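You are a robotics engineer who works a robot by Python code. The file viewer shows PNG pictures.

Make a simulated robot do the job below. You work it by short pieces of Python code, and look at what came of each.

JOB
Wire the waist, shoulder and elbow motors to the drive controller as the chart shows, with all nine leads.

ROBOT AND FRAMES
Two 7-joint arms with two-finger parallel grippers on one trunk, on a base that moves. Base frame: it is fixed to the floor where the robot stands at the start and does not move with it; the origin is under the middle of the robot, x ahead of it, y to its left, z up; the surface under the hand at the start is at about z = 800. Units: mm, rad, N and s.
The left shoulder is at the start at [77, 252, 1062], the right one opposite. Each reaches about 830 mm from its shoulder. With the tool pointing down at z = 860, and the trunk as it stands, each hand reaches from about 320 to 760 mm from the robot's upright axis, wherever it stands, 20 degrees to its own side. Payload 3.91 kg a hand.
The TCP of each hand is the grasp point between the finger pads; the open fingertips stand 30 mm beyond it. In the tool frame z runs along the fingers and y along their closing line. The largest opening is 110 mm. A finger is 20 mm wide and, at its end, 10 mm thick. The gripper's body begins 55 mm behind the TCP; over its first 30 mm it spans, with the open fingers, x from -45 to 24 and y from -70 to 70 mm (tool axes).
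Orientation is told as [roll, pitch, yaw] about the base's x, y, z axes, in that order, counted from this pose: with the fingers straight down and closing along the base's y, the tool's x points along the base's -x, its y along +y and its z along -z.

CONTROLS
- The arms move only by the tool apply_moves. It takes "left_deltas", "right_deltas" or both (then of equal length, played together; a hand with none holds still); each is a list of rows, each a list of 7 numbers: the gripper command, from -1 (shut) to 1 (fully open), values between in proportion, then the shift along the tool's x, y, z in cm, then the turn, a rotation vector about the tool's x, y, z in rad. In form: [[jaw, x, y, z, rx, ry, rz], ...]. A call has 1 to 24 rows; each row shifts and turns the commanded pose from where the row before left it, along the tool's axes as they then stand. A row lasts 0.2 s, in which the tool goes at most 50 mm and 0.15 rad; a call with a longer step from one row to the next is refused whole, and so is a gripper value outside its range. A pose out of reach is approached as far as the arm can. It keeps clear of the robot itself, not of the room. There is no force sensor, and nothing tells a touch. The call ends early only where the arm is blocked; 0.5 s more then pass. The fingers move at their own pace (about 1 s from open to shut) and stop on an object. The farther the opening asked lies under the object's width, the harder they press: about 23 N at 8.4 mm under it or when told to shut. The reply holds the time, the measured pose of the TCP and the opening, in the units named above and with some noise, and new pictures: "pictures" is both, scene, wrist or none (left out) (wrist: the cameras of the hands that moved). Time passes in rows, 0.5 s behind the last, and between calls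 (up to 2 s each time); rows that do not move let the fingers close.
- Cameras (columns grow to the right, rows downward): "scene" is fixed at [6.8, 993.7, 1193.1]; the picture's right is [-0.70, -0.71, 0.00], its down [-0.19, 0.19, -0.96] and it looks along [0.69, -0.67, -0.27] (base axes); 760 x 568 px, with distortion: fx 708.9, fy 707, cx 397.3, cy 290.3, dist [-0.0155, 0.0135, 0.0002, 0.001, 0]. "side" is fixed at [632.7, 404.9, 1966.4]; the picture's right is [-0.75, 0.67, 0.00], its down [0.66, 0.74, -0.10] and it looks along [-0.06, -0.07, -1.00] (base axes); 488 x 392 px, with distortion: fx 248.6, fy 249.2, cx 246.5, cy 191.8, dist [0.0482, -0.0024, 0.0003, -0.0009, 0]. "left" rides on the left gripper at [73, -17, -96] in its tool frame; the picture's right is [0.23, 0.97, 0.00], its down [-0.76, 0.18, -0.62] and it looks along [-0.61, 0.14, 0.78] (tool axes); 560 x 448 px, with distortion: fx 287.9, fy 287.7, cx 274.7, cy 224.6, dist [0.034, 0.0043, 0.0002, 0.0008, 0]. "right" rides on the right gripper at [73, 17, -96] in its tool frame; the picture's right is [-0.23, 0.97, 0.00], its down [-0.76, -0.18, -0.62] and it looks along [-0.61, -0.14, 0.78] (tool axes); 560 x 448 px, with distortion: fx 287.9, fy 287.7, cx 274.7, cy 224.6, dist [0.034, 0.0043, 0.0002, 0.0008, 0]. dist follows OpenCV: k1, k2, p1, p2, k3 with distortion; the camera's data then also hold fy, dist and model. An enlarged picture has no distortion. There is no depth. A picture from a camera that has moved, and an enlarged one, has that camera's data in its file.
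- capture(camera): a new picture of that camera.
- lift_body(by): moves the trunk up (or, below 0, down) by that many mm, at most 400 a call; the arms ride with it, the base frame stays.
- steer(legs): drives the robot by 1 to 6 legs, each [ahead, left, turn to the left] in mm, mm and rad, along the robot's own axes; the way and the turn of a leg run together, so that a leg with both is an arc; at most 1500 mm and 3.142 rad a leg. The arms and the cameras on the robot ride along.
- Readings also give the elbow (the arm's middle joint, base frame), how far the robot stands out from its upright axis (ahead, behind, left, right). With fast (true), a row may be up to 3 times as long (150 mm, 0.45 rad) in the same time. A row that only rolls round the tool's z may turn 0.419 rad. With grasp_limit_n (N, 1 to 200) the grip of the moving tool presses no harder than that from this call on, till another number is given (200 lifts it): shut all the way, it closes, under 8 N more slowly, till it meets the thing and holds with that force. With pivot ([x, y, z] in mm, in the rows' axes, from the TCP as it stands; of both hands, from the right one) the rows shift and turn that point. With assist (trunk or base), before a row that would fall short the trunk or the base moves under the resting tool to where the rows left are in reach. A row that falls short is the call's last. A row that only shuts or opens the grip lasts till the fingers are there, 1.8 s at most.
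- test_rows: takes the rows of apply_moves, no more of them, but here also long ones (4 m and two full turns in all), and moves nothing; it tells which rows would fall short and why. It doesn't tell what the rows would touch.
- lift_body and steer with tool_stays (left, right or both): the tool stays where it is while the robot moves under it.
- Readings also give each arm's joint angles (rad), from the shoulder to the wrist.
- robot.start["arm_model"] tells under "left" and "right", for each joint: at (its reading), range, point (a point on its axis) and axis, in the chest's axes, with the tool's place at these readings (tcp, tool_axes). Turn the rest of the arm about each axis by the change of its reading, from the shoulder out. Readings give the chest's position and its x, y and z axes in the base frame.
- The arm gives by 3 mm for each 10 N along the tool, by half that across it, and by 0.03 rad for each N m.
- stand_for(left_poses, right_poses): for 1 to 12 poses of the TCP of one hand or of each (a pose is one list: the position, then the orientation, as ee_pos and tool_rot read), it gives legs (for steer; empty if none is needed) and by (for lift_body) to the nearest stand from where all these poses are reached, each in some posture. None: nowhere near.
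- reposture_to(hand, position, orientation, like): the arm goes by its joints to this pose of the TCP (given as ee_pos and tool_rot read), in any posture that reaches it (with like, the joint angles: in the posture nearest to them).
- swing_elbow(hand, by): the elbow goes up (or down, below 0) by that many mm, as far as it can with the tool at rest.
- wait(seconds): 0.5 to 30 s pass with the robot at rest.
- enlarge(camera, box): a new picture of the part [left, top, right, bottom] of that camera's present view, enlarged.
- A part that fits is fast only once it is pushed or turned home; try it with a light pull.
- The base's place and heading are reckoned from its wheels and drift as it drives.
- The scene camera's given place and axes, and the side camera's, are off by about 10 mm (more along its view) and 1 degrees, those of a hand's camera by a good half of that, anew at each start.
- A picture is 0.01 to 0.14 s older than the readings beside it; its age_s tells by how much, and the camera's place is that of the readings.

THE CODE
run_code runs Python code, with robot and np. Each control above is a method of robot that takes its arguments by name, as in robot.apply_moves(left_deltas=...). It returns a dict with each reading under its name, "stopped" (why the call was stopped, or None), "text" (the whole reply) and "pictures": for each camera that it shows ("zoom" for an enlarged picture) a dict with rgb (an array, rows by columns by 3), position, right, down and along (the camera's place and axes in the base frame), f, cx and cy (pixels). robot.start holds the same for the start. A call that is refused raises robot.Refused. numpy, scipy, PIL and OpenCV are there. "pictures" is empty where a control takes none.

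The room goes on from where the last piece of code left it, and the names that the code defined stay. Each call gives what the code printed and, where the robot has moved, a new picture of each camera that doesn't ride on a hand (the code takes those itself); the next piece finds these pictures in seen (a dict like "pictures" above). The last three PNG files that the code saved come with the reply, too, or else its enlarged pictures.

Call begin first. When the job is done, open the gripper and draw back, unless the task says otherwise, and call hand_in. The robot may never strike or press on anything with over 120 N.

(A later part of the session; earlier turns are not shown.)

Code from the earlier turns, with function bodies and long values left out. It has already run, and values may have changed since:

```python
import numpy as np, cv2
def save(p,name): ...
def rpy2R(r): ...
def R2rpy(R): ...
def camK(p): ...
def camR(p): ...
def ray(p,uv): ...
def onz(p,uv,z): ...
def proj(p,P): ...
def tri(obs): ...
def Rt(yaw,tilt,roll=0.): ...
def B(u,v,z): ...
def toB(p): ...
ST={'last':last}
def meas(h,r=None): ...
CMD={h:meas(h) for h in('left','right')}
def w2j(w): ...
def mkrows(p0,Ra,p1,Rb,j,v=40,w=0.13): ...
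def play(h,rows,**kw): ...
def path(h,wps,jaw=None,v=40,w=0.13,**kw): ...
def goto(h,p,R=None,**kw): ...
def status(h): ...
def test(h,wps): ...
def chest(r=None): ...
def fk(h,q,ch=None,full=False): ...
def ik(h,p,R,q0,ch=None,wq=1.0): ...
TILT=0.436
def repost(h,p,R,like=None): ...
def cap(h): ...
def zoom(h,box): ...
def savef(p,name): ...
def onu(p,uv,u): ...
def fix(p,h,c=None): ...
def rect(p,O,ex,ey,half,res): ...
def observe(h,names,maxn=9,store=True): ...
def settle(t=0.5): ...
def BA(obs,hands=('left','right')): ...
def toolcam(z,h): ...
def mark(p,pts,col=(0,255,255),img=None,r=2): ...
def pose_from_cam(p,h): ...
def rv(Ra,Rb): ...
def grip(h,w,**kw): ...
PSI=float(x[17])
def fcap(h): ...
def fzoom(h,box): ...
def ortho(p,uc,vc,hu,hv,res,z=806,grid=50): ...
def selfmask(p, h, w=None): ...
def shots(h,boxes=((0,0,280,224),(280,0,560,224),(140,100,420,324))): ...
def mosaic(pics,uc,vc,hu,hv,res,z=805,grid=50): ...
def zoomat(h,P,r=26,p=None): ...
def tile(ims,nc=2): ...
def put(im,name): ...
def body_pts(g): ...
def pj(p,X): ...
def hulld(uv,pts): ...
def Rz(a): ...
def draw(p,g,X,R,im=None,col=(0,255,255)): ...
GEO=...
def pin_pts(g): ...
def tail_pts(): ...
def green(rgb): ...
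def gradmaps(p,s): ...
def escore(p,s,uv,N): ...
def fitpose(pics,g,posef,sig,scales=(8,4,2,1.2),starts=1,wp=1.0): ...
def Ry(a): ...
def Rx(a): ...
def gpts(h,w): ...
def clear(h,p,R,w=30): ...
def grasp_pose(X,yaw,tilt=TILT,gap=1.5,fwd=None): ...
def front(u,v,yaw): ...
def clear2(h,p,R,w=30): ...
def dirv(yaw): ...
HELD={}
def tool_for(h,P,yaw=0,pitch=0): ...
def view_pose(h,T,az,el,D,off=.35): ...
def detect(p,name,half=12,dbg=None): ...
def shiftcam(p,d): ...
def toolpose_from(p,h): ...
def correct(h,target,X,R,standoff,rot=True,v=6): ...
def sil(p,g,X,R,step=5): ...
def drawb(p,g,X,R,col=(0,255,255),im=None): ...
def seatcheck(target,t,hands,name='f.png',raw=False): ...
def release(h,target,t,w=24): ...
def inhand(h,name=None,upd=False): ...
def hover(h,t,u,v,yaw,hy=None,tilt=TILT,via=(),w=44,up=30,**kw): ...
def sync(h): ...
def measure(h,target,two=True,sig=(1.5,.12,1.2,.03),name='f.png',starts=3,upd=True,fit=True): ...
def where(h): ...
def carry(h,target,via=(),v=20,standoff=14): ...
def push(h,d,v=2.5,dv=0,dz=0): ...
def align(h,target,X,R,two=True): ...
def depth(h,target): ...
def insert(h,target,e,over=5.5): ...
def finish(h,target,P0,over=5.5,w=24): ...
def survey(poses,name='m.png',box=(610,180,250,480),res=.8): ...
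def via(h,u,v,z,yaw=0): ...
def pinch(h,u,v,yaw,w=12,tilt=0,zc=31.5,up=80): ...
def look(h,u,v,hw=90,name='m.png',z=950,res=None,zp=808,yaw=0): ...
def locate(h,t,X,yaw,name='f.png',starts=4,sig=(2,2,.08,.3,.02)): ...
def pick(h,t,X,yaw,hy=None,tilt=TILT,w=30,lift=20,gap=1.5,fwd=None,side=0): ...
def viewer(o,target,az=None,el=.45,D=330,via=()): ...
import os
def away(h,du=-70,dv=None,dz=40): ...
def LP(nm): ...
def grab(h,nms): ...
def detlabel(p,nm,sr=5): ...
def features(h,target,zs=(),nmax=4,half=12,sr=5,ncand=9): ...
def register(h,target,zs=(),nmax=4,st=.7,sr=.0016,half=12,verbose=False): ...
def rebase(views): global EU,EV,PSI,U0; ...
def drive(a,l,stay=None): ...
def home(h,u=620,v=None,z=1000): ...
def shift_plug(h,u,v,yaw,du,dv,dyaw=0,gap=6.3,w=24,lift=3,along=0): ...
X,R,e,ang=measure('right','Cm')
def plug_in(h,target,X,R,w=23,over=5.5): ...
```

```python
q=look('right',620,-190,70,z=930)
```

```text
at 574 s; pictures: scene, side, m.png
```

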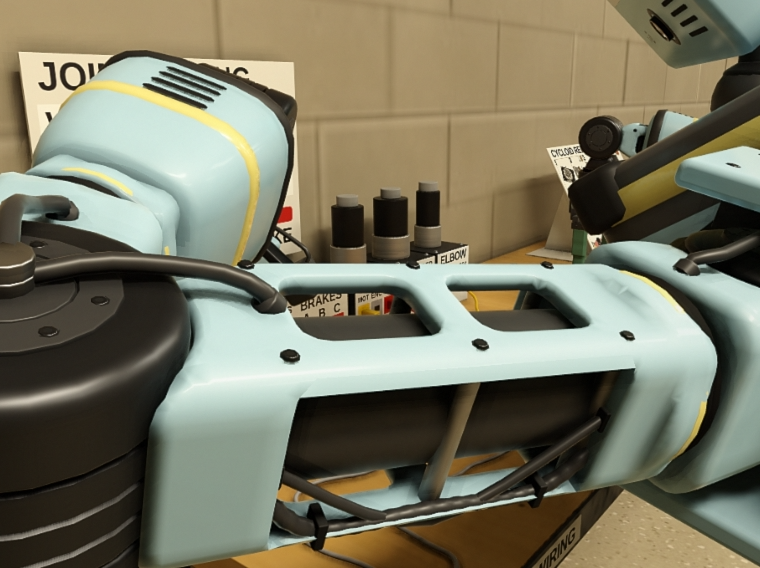

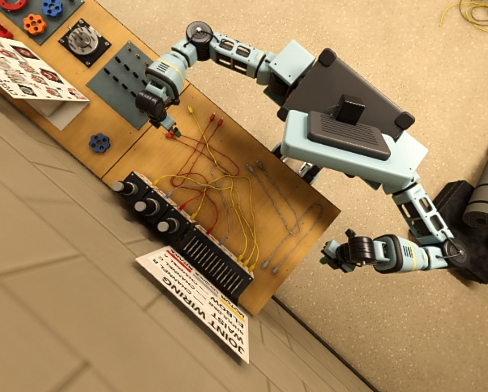

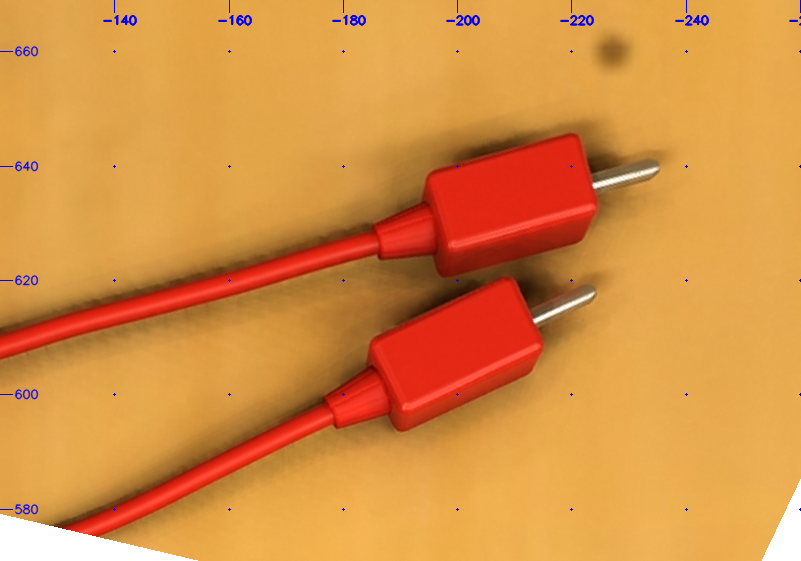

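```python
h='right'
pinch(h,623.5,-172,-1.33,w=14); assert 2<ST['last']['right_width']<6
p=CMD[h][0]; path(h,[(p+[0,0,4],None),(p+B(36,3,4),Rt(PSI-1.15,0)),(p+B(38,4,1),None)],v=6,w=.05); grip(h,16); goto(h,CMD[h][0]+[0,0,50],v=12)
q=look('right',640,-190,70,z=930)
```

```text
err [-0.81  0.64  1.63]
width 3.1
at 587 s; pictures: scene, side, f0.png, m.png
```

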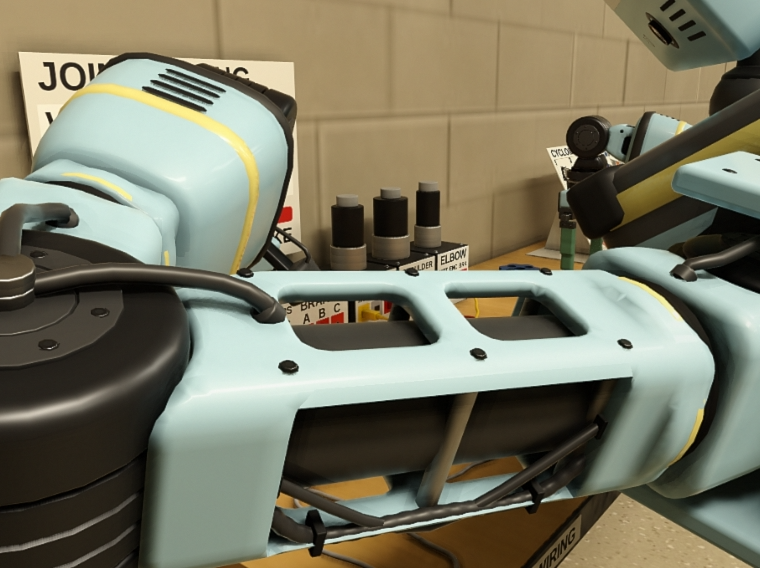

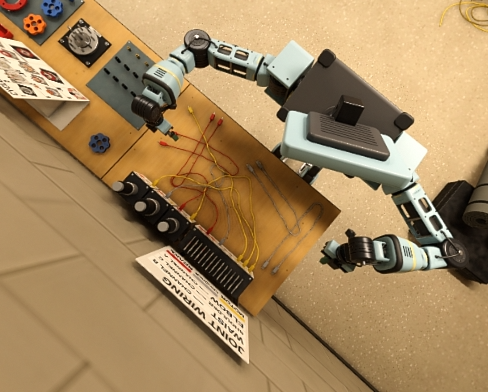

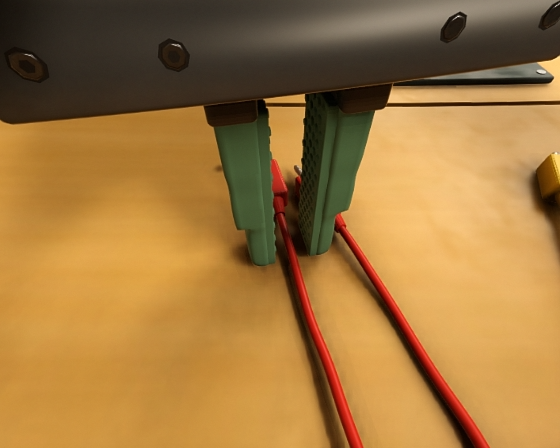

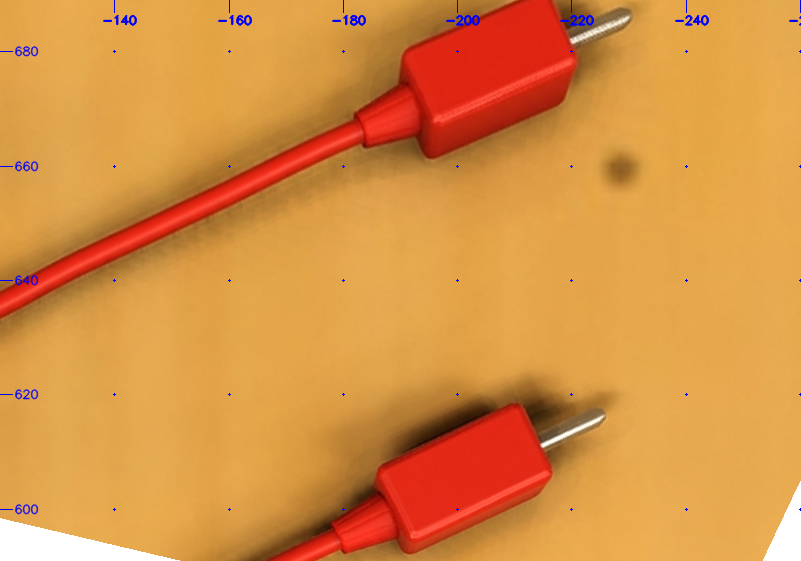

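```python
X,yaw=hover('right','r',675,-205,-1.15,w=36); assert ST['sc']>.5
pick('right','r',X,yaw)
carry('right','Eb',via=[via('right',745,-185,855,-.6)],v=12)
viewer('left','Eb',D=400,el=.42,via=[(B(640,330,1030),Rt(PSI-.8,.5))])
X,R,e,ang=measure('right','Eb'); status('right')
```

```text
right uvz [ 669.2  -193.99  865.2 ] err [-0.4  -1.07  1.28] rot err [-0.0044, -0.0006, -0.0028] w 36.1 q [1.96, 1.199, -1.442, 1.637, 1.07, -1.555, 1.588] elb [ 343.21 -218.2  1047.3 ]
r plug front [ 684.28 -217.53  807.63] yaw -1.158 d [3.566, 0.247, -0.008, 0.335, -0.011] score 0.72
err [-0.47 -1.25  2.5 ] [-0.86 -0.47  0.44]
r width 14.0 14.0 Xt [-13.96   0.    36.69]
tip-socket [-14.29  -1.55   1.34] rpy [-0.001, -0.005, -0.004] d [-1.215, 0.008, -0.407, -0.009] score 0.53 Xt [-12.69   0.01  36.54] nreg 4
right uvz [ 792.91 -155.34  880.8 ] err [ 0.16 -0.99  2.7 ] rot err [-0.0023, 0.0037, -0.0057] w 14.0 q [2.014, 0.986, -1.415, 1.187, 1.401, -1.178, 0.206] elb [ 403.58 -184.   1047.9 ]
at 603 s; pictures: scene, side, f1.png, f.png
```

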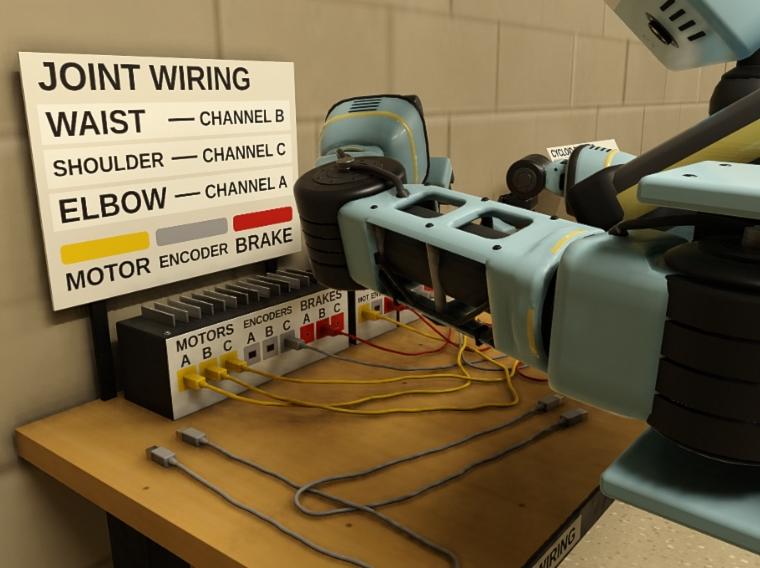

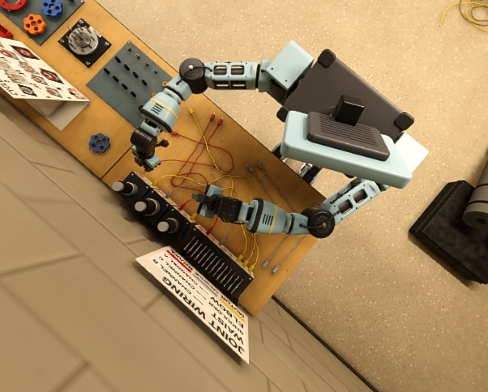

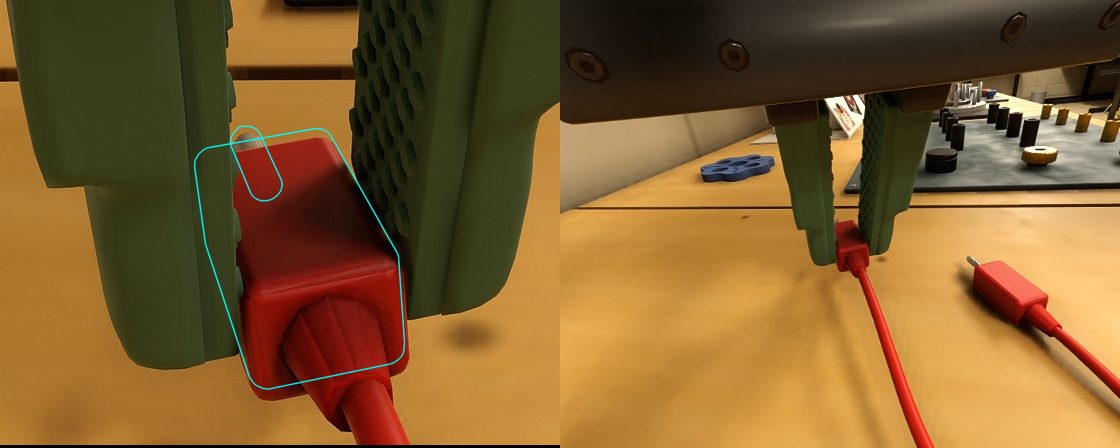

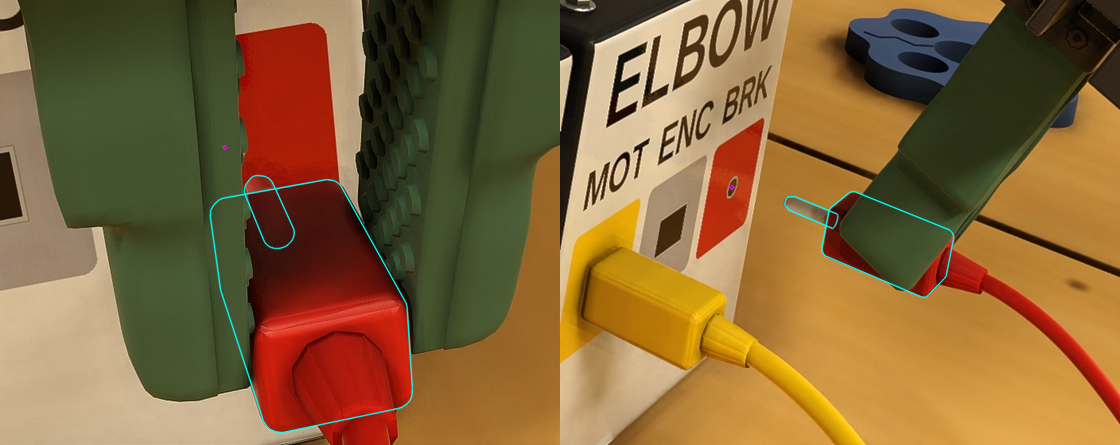

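```python
x=plug_in('right','Eb',X,R)
away('left'); home('left',600,620); away('right')
PICS=survey([('right',620,-60),('right',470,-110)],box=(610,0,250,320),res=.7)
```

```text
tip-socket [-6.39 -0.24  0.18] rpy [-0.001, -0.009, 0.002] d [0.075, -0.025, -0.064, -0.003] score 0.54 Xt [-12.73  -0.02  36.63] nreg 4
tip-socket [4.18 0.14 0.18] rpy [-0.0, -0.0, 0.003] d [0.0, 0.0, 0.0, 0.0] score 0 Xt [-12.73  -0.02  36.63] nreg 3
tip-socket [13.52  0.07  0.04] rpy [0.001, 0.01, 0.002] d [0.0, 0.0, 0.0, 0.0] score 0 Xt [-12.73  -0.02  36.63] nreg 3
Eb front face - socket [0.618, 0.09, -0.043, 0.017, 0.003, -0.005] score 0.47
tip-socket [13.52  0.06  0.03] rpy [0.001, 0.01, 0.002] d [0.0, 0.0, 0.0, 0.0] score 0 Xt [-12.73  -0.02  36.63] nreg 3
tip-socket [13.37  0.03  0.19] rpy [-0.001, -0.006, 0.001] d [0.0, 0.0, 0.0, 0.0] score 0 Xt [-12.73  -0.02  36.63] nreg 3
pull test: moved -0.16
 reg left ['EbL', 'Ee', 'EeL', 'EmL'] dt [-0.49  0.12 -0.7 ] dr [ 1.8  -0.62 -0.44] res 0.3
Eb front face - socket [0.122, 0.149, 0.302, 0.005, 0.005, 0.024] score 0.84
at 624 s; pictures: scene, side, f3.png, m.png
```

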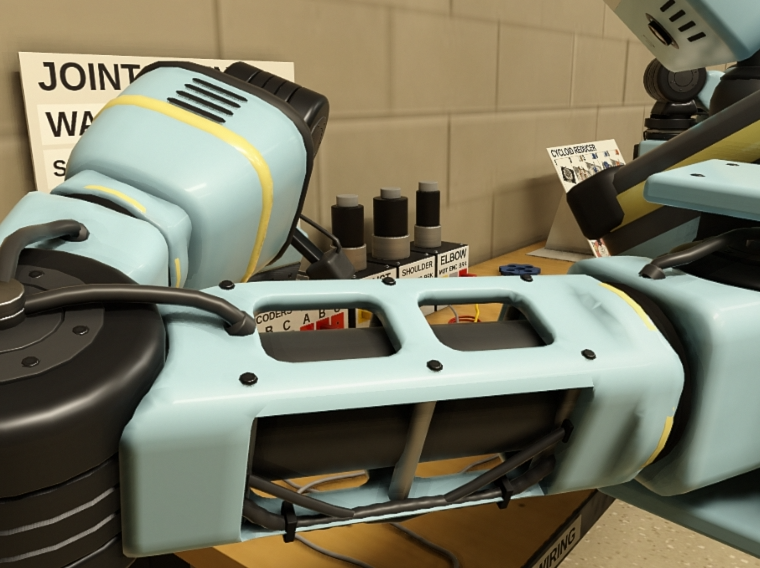

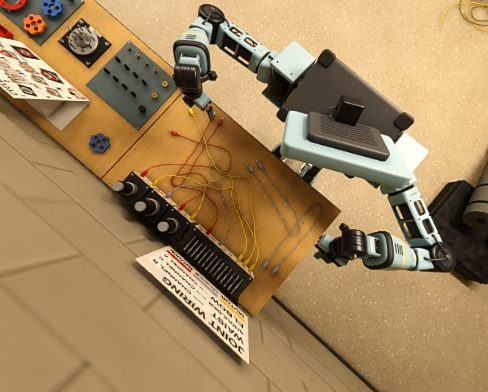

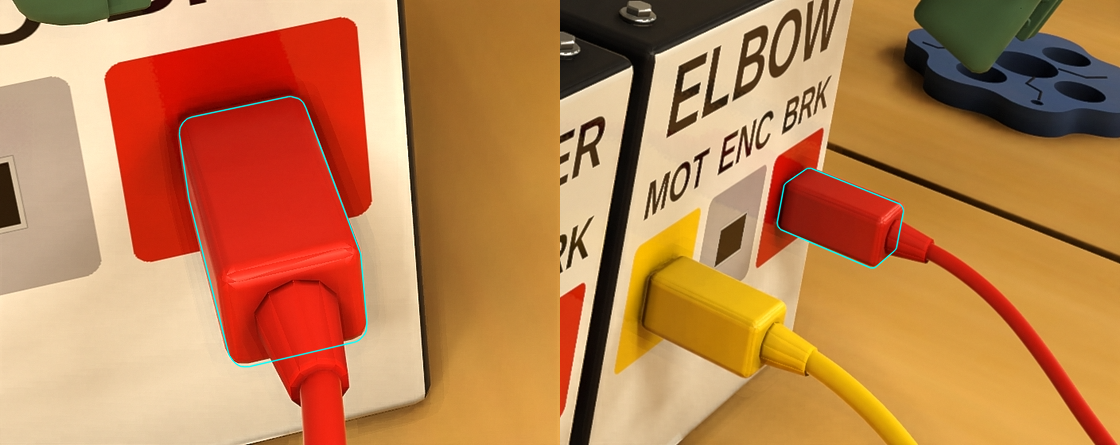

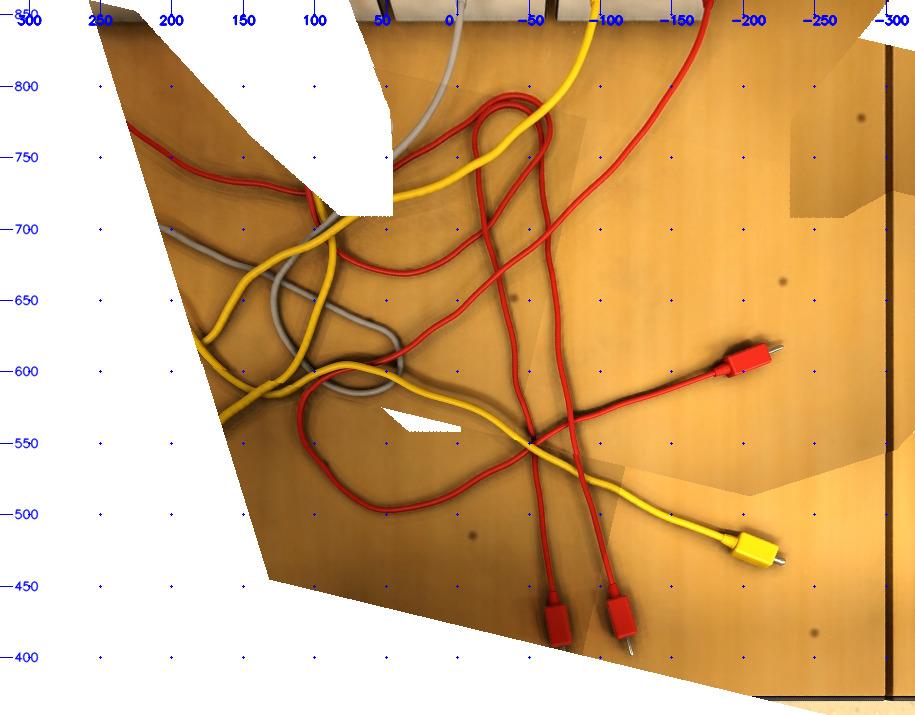

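```python
status('right')
X=front(427,-116,-2.9); p,R=grasp_pose(X,-2.9,TILT)
q0=np.array(ST['last']['right_joint angles'])
for s0 in(q0+[0,0,0,0,0,0,-3],q0*[1,1,1,1,1,-1,1]+[0,0,0,0,-np.pi,0,0]):
    q,e_=ik('right',p,R,s0); print(q,e_,toB(fk('right',q,full=True)[2][3]))
up=p+[0,0,100]
print(test('right',[(B(500,-110,950),Rt(PSI+1.2,.2)),(B(480,-110,940),Rt(PSI+2.4,.3)),(up,R),(p,R)]))
print(test('right',[(B(500,-110,950),Rt(PSI-1.4,.2)),(up,R),(p,R)]))
```

```text
right uvz [ 469.08 -109.83 1023.2 ] err [-0.92  0.17  3.2 ] rot err [-0.0038, -0.0015, -0.0069] w 110.0 q [2.302, 1.552, -1.236, 2.14, 1.861, -1.991, 0.646] elb [ 230.3  -253.05 1082.4 ]
[ 1.8   1.48 -1.41  2.12  1.62 -1.84 -2.74] 0.016781300130637486 [ 254.31 -248.51 1049.81]
[ 1.82  1.48 -1.43  2.12 -1.52  1.84  0.4 ] 0.01535787877647173 [ 254.44 -248.51 1050.35]
every row is in reach
right hand would fall short: row 4, 5 (row 4: joint 6, 7 at its end (1 is at the shoulder); short by 25.0 mm and 0.593 rad; another posture of the arm reaches the last pose; with assist the robot looks for a place from which the rows are in reach)
at 624 s; pictures: scene, side
```

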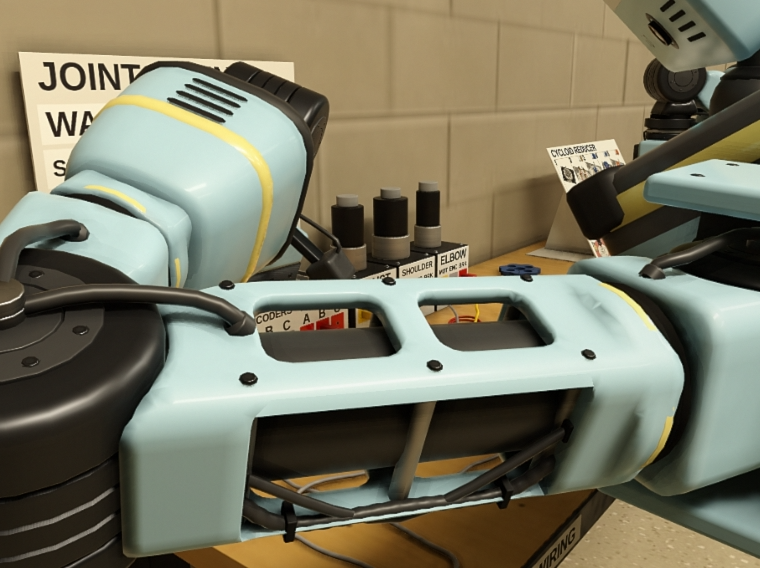

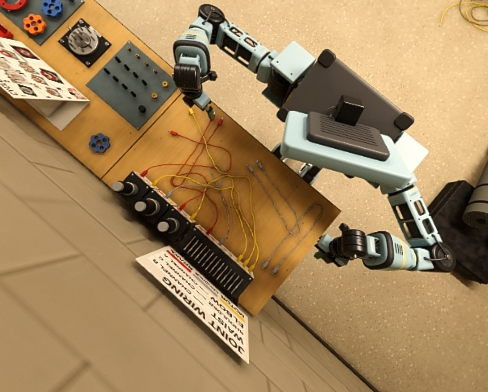

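```python
X,yaw=hover('right','r',427,-116,-2.9,w=36,via=[(B(500,-110,950),Rt(PSI+1.2,.2)),(B(480,-110,940),Rt(PSI+2.4,.3))]); assert ST['sc']>.5
pick('right','r',X,yaw)
```

```text
right hand would fall short: row 5 (row 5: joint 1, 6 at its end (1 is at the shoulder); short by 7.0 mm and 0.14 rad; another posture of the arm reaches the last pose; with assist the robot looks for a place from which the rows are in reach)
Traceback (most recent call last):
  File "code79", line 2, in <module>
    X,yaw=hover('right','r',427,-116,-2.9,w=36,via=[(B(500,-110,950),Rt(PSI+1.2,.2)),(B(480,-110,940),Rt(PSI+2.4,.3))]); assert ST['sc']>.5
          ~~~~~^^^^^^^^^^^^^^^^^^^^^^^^^^^^^^^^^^^^^^^^^^^^^^^^^^^^^^^^^^^^^^^^^^^^^^^^^^^^^^^^^^^^^^^^^^^^^^^^^^^^^^^^
  File "code35", line 25, in hover
    if 'every row' not in tx: print(tx); raise RuntimeError('reach')
                                         ^^^^^^^^^^^^^^^^^^^^^^^^^^^
RuntimeError: reach
at 624 s; pictures: scene, side
```

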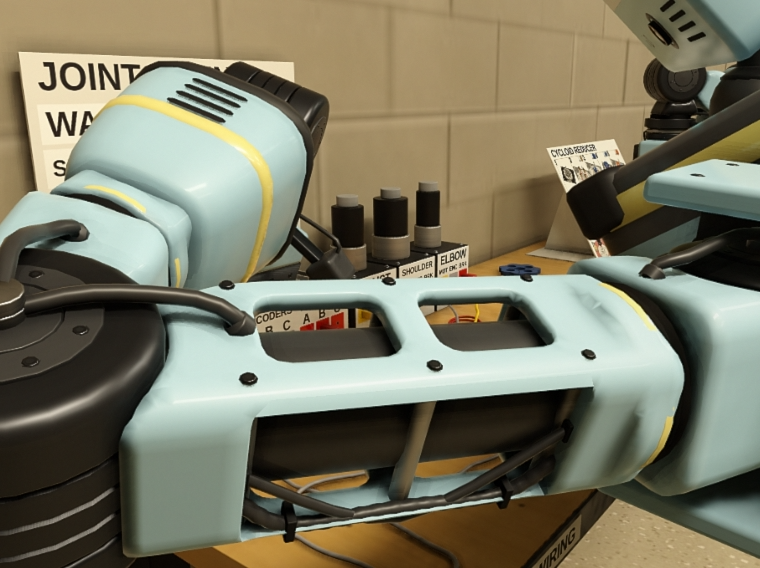

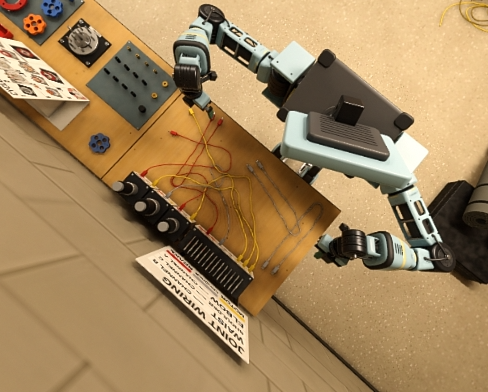

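```python
def hover(h,t,u,v,yaw,hy=None,tilt=TILT,via=(),w=44,up=30,top=100,**kw):
    X=front(u,v,yaw); hy=yaw if hy is None else hy; p,R=grasp_pose(X,hy,tilt); c=clear2(h,p+[0,0,up],R,w)
    assert min(c['box'],c['fins'],c['mot'],c['cam'])>3,c
    wps=list(via)+[(p+[0,0,top],R),(p+[0,0,up],R)]; tx=test(h,wps+[(p,R)])
    if 'every row' not in tx: print(tx); raise RuntimeError('reach')
    path(h,wps,jaw=w2j(w)); status(h); return locate(h,t,X,yaw,**kw)
X,yaw=hover('right','r',427,-116,-2.9,w=36,top=45,via=[(B(500,-110,920),Rt(PSI+1.2,.2)),(B(470,-110,890),Rt(PSI+2.4,.3))]); assert ST['sc']>.5
pick('right','r',X,yaw)
```

```text
right uvz [ 439.65 -114.87  866.4 ] err [-0.19 -2.04  2.48] rot err [-0.0027, 0.0043, -0.0025] w 36.1 q [1.84, 1.496, -1.354, 2.128, 1.682, -1.927, -2.733] elb [ 250.07 -248.53 1056.1 ]
r plug front [ 416.25 -118.04  807.25] yaw -2.868 d [2.845, 1.306, 0.032, -0.051, -0.001] score 0.79
err [-0.4  -1.32  2.31] [ 1.33 -0.58  2.2 ]
err [ 1.53 -0.38 -1.23]
r width 14.3 14.2 Xt [-15.99   0.    35.79]
at 638 s; pictures: scene, side, f.png, f1.png
```

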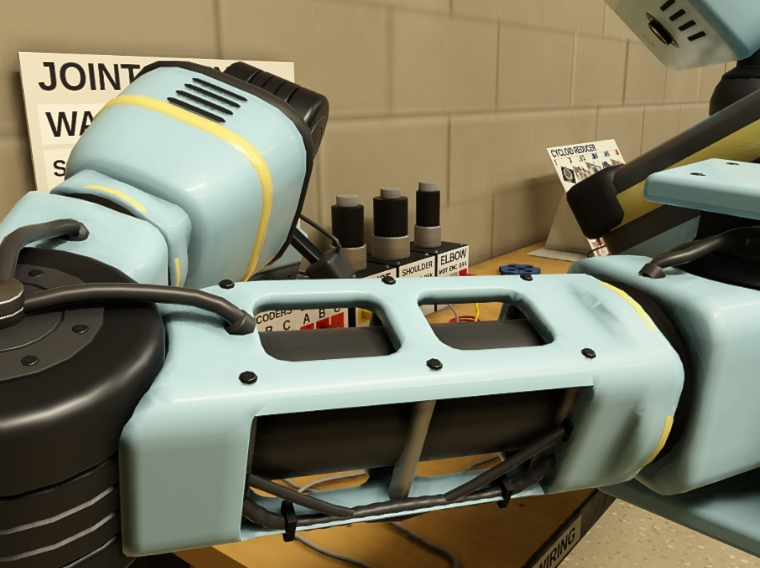

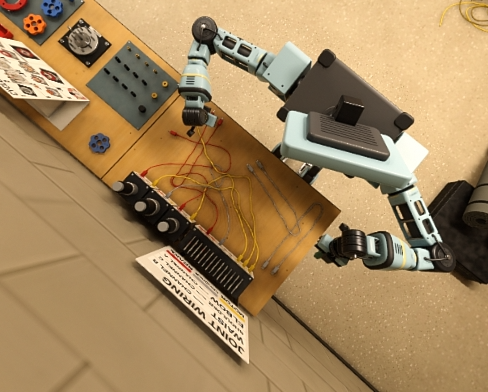

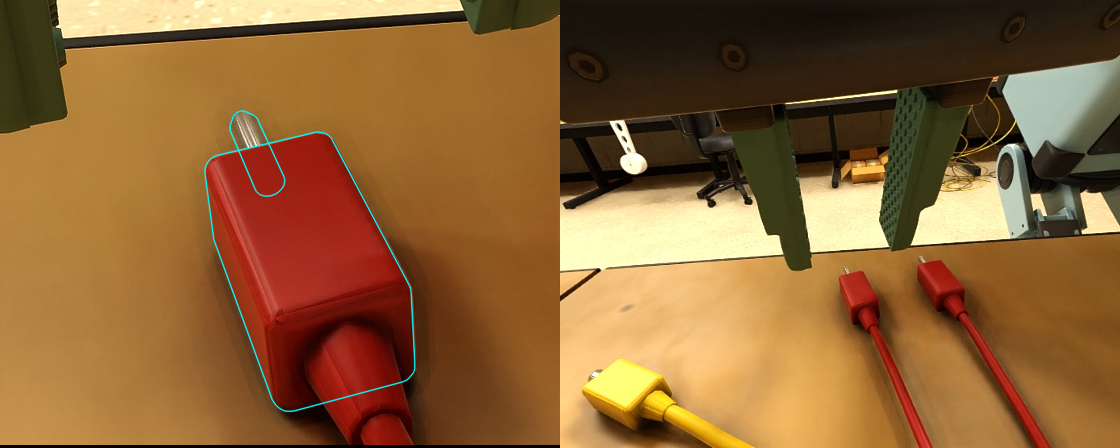

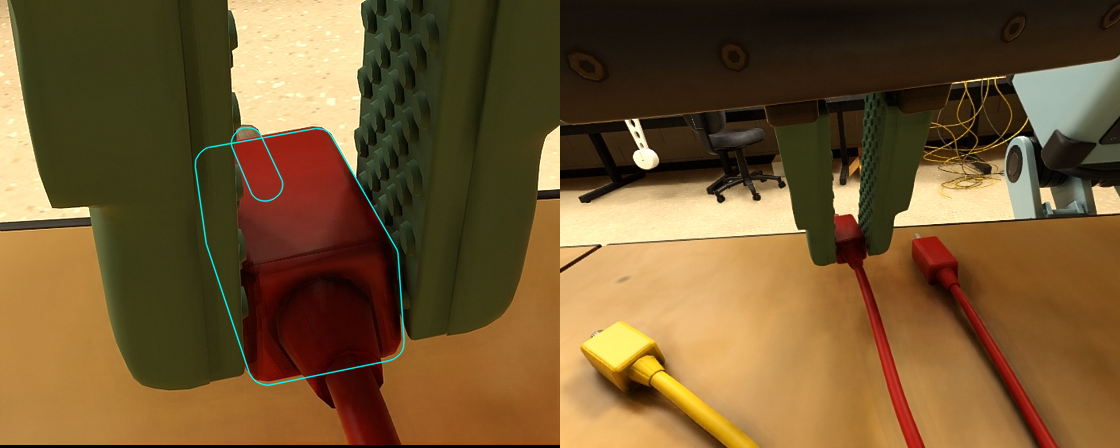

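```python
wps=[via('right',440,-70,862,3.0),via('right',500,40,905,2.3),via('right',600,130,930,1.6),via('right',710,175,915,.9),via('right',780,195,885,.3)]
carry('right','Cb',via=wps,v=15)
viewer('left','Cb',el=.5)
X,R,e,ang=measure('right','Cb'); status('right')
```

```text
tip-socket [-10.    -4.98   0.41] rpy [-0.001, 0.004, -0.006] d [1.506, -0.027, -0.824, 0.005] score 0.5 Xt [-17.01  -0.03  37.17] nreg 4
right uvz [793.34 197.31 876.1 ] err [ 2.05 -4.32 -0.15] rot err [-0.0001, 0.001, -0.0019] w 14.2 q [2.08, 0.443, -1.552, 1.417, 1.159, -1.321, 1.016] elb [ 514.39  -36.59 1054.  ]
at 651 s; pictures: scene, side, f.png
```

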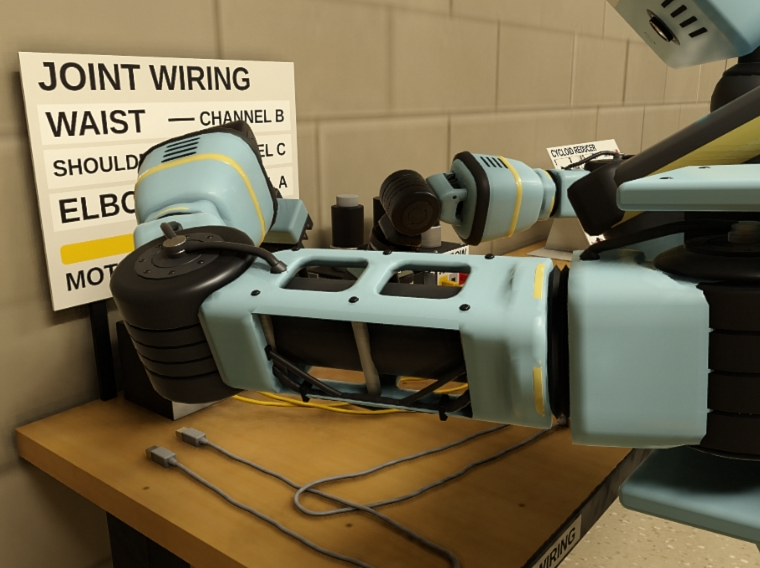

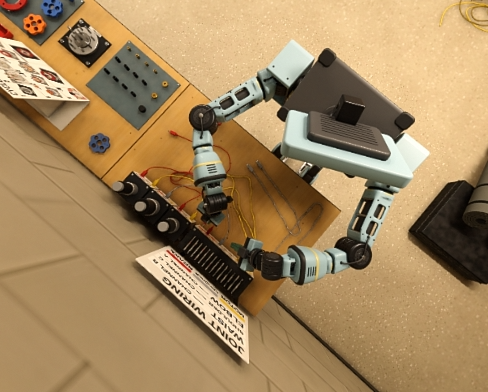

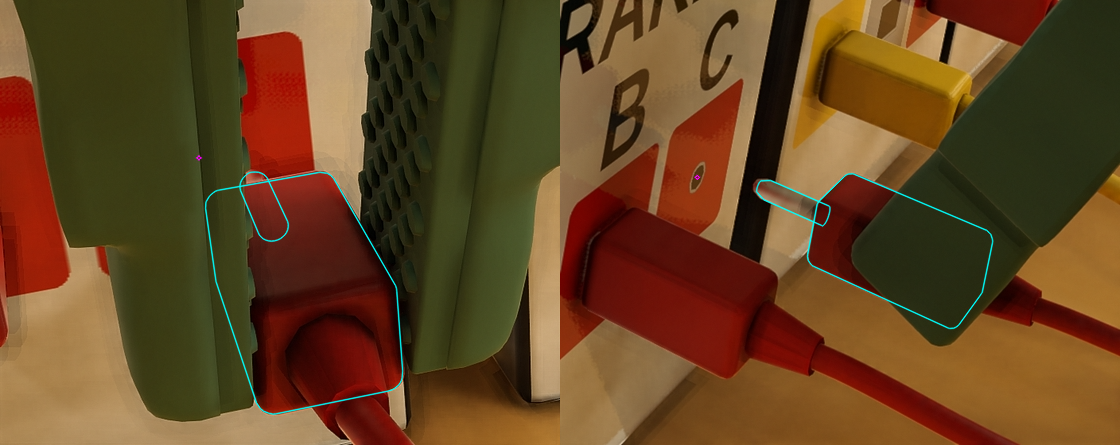

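```python
x=plug_in('right','Cb',X,R)
away('left'); home('left',600,620); away('right')
PICS=survey([('right',630,100),('right',620,-80),('right',470,-110)],box=(610,0,250,320),res=.7)
```

```text
tip-socket [-4.46  0.81 -0.56] rpy [-0.0, 0.005, -0.003] d [-0.081, -0.051, 0.022, 0.002] score 0.52 Xt [-16.94  -0.05  37.11] nreg 4
tip-socket [-4.76 -0.4   0.64] rpy [-0.0, 0.007, -0.004] d [0.118, -0.062, -0.0, 0.001] score 0.53 Xt [-17.05  -0.06  37.16] nreg 4
tip-socket [ 5.19 -0.15 -0.12] rpy [-0.004, 0.012, -0.009] d [0.0, 0.0, 0.0, 0.0] score 0 Xt [-17.05  -0.06  37.16] nreg 4
tip-socket [13.11 -0.13 -0.18] rpy [-0.001, 0.02, -0.003] d [0.0, 0.0, 0.0, 0.0] score 0 Xt [-17.05  -0.06  37.16] nreg 4
Cb front face - socket [0.856, -0.326, 0.089, -0.013, 0.0, -0.009] score 0.49
tip-socket [13.11 -0.11 -0.19] rpy [-0.001, 0.02, -0.003] d [0.0, 0.0, 0.0, 0.0] score 0 Xt [-17.05  -0.06  37.16] nreg 4
tip-socket [13.09 -0.13 -0.07] rpy [0.0, 0.005, -0.001] d [0.0, 0.0, 0.0, 0.0] score 0 Xt [-17.05  -0.06  37.16] nreg 4
pull test: moved -0.02
Cb front face - socket [-0.113, 0.043, 0.126, 0.001, 0.004, 0.028] score 0.8
at 676 s; pictures: scene, side, f3.png, m.png
```

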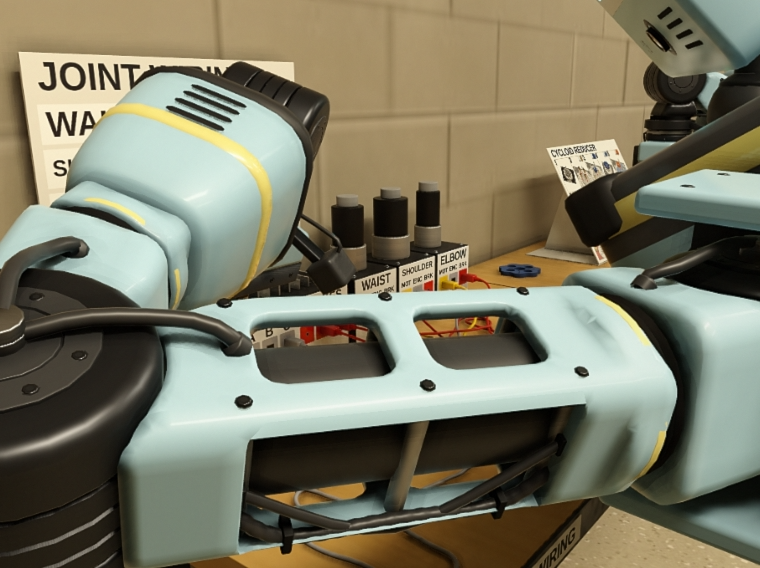

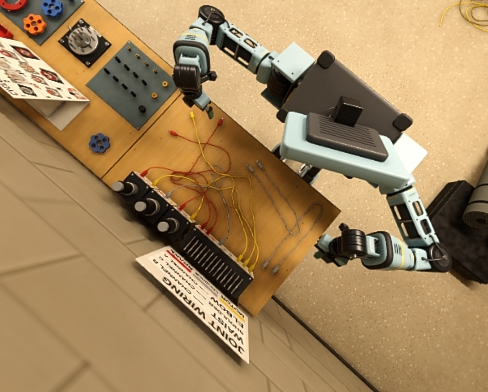

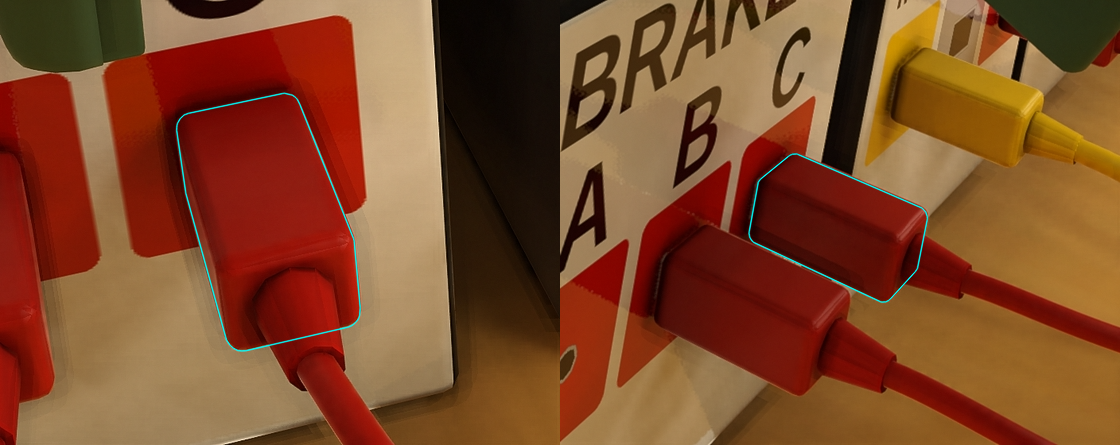

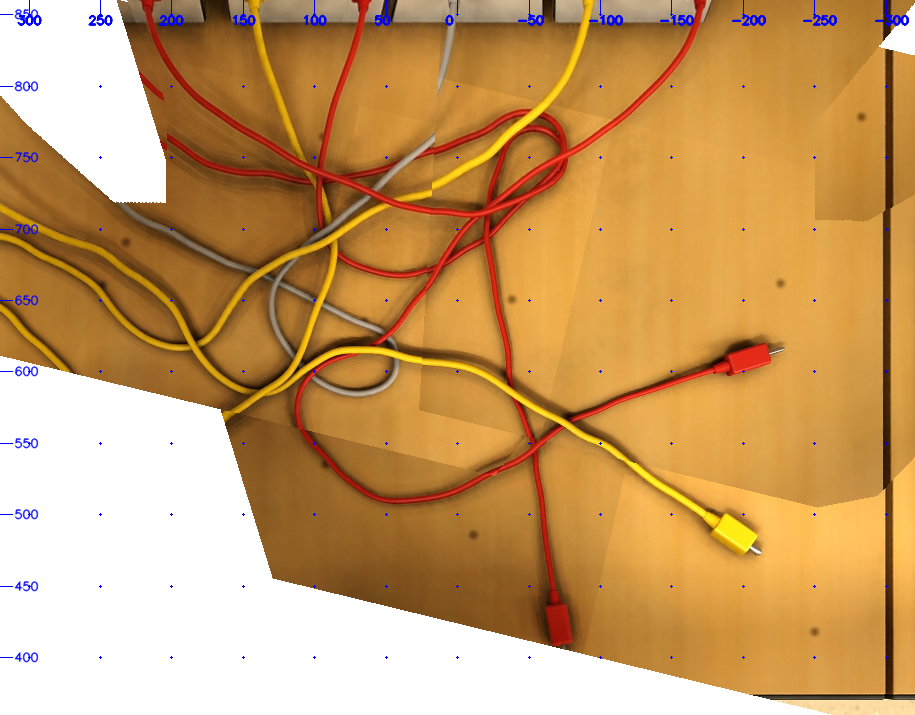

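```python
X,yaw=hover('right','y',486,-193,-2.13,w=36,top=50,via=[(B(500,-150,930),Rt(PSI-1.1,.2))]); assert ST['sc']>.5
pick('right','y',X,yaw)
wps=[via('right',500,-195,865,-1.9),via('right',560,-170,900,-1.5),via('right',660,-100,925,-.9),via('right',740,0,910,-.3),via('right',785,25,885,-.1)]
carry('right','Sm',via=wps,v=15)
viewer('left','Sm',el=.5,via=[(B(640,380,1030),Rt(PSI-.8,.5))])
X,R,e,ang=measure('right','Sm'); status('right')
```

```text
right uvz [ 494.62 -183.66  867.1 ] err [ 1.6  -1.88  3.18] rot err [-0.0079, -0.0004, -0.0072] w 35.8 q [1.957, 1.478, -1.454, 2.035, 1.323, -1.92, 2.653] elb [ 262.37 -246.34 1056.1 ]
y plug front [ 477.53 -203.9   807.4 ] yaw -2.179 d [-1.047, 0.969, -0.049, 0.096, 0.009] score 0.75
err [ 0.47 -0.38  2.59] [-0.03 -0.47 -0.32]
y width 14.4 14.4 Xt [-14.     0.    35.86]
tip-socket [-12.74  -4.02   1.87] rpy [0.001, 0.003, -0.008] d [-0.177, 0.034, -0.135, 0.003] score 0.44 Xt [-13.78   0.03  35.91] nreg 4
right uvz [797.47  21.41 878.7 ] err [ 0.4  -3.6   1.46] rot err [0.0009, 0.0001, -0.0055] w 14.4 q [2.0, 0.789, -1.401, 1.449, 1.203, -1.286, 0.675] elb [ 452.61 -134.97 1037.  ]
at 697 s; pictures: scene, side, f1.png, f.png
```

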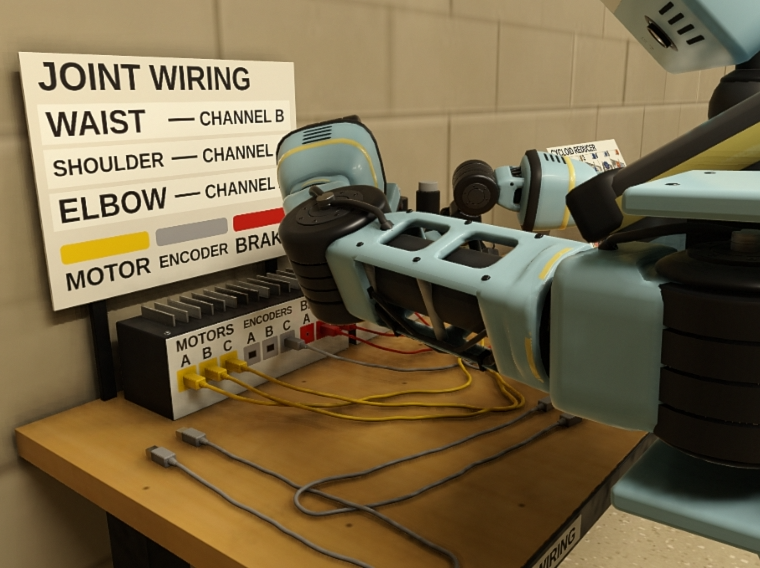

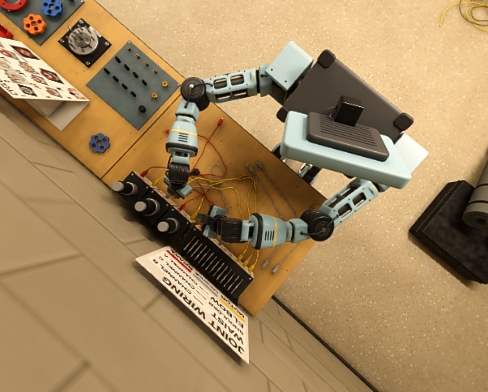

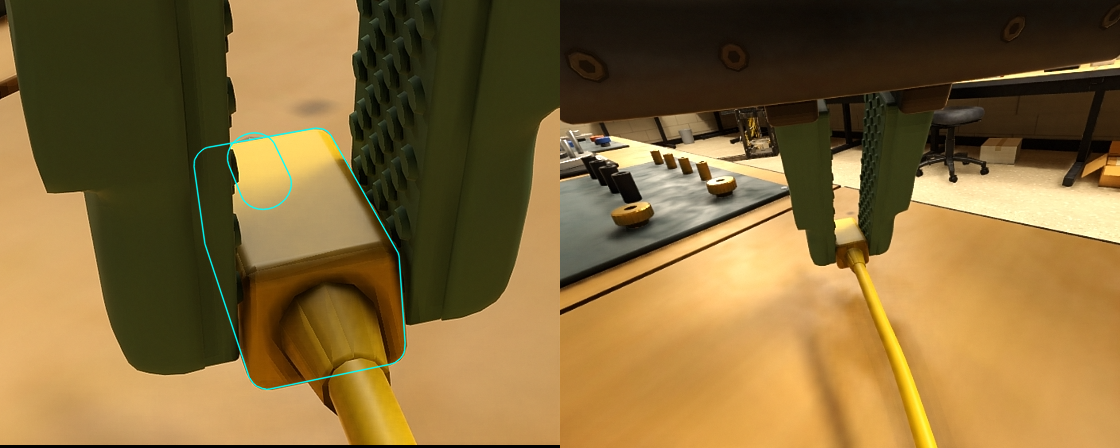

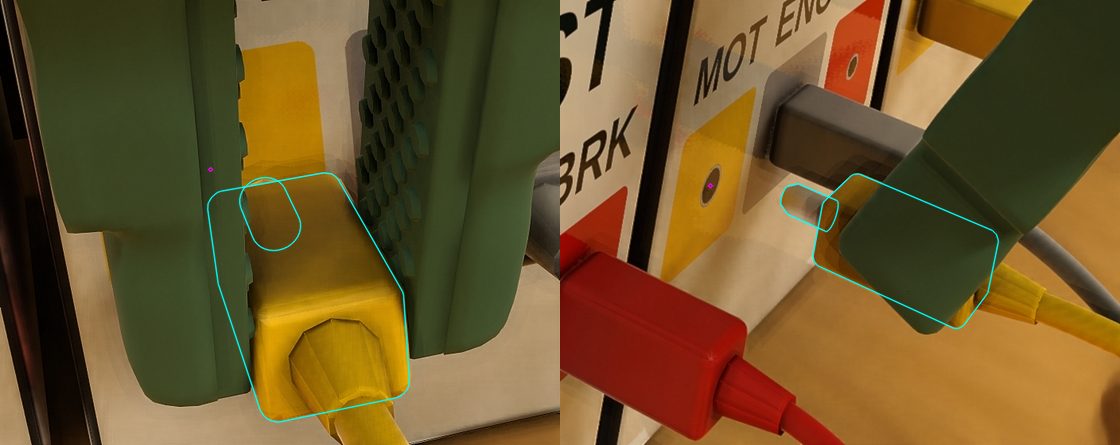

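```python
x=plug_in('right','Sm',X,R)
away('left'); home('left',600,620); away('right'); goto('right',B(720,30,950),Rt(PSI,TILT)); print(sync('right'))
PICS=survey([('right',630,100),('right',620,-80),('right',470,-110)],box=(610,0,250,320),res=.7)
```

```text
reg left ['Sm', 'SeL', 'Sb', 'We'] dt [0.21 0.76 0.12] dr [ 0.09 -2.08  0.07] res 0.27
tip-socket [-5.34  0.38  0.14] rpy [-0.006, -0.003, 0.0] d [0.314, 0.051, -0.154, -0.001] score 0.43 Xt [-14.     0.05  36.18] nreg 4
tip-socket [ 3.52  0.16 -0.18] rpy [-0.005, 0.004, 0.0] d [0.0, 0.0, 0.0, 0.0] score 0 Xt [-14.     0.05  36.18] nreg 4
tip-socket [ 9.31  0.15 -0.27] rpy [-0.007, 0.014, 0.001] d [0.0, 0.0, 0.0, 0.0] score 0 Xt [-14.     0.05  36.18] nreg 4
Sm front face - socket [0.56, 0.023, -0.028, 0.001, -0.001, -0.017] score 0.39
tip-socket [ 9.31  0.15 -0.27] rpy [-0.006, 0.015, 0.001] d [0.0, 0.0, 0.0, 0.0] score 0 Xt [-14.     0.05  36.18] nreg 4
tip-socket [ 9.33  0.09 -0.18] rpy [-0.005, -0.003, 0.003] d [0.0, 0.0, 0.0, 0.0] score 0 Xt [-14.     0.05  36.18] nreg 4
pull test: moved 0.02
Sm front face - socket [-0.053, -0.039, 0.034, 0.007, -0.005, 0.026] score 0.75
[ 0.41 -3.36  1.3 ]
at 721 s; pictures: scene, side, f3.png, m.png
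```

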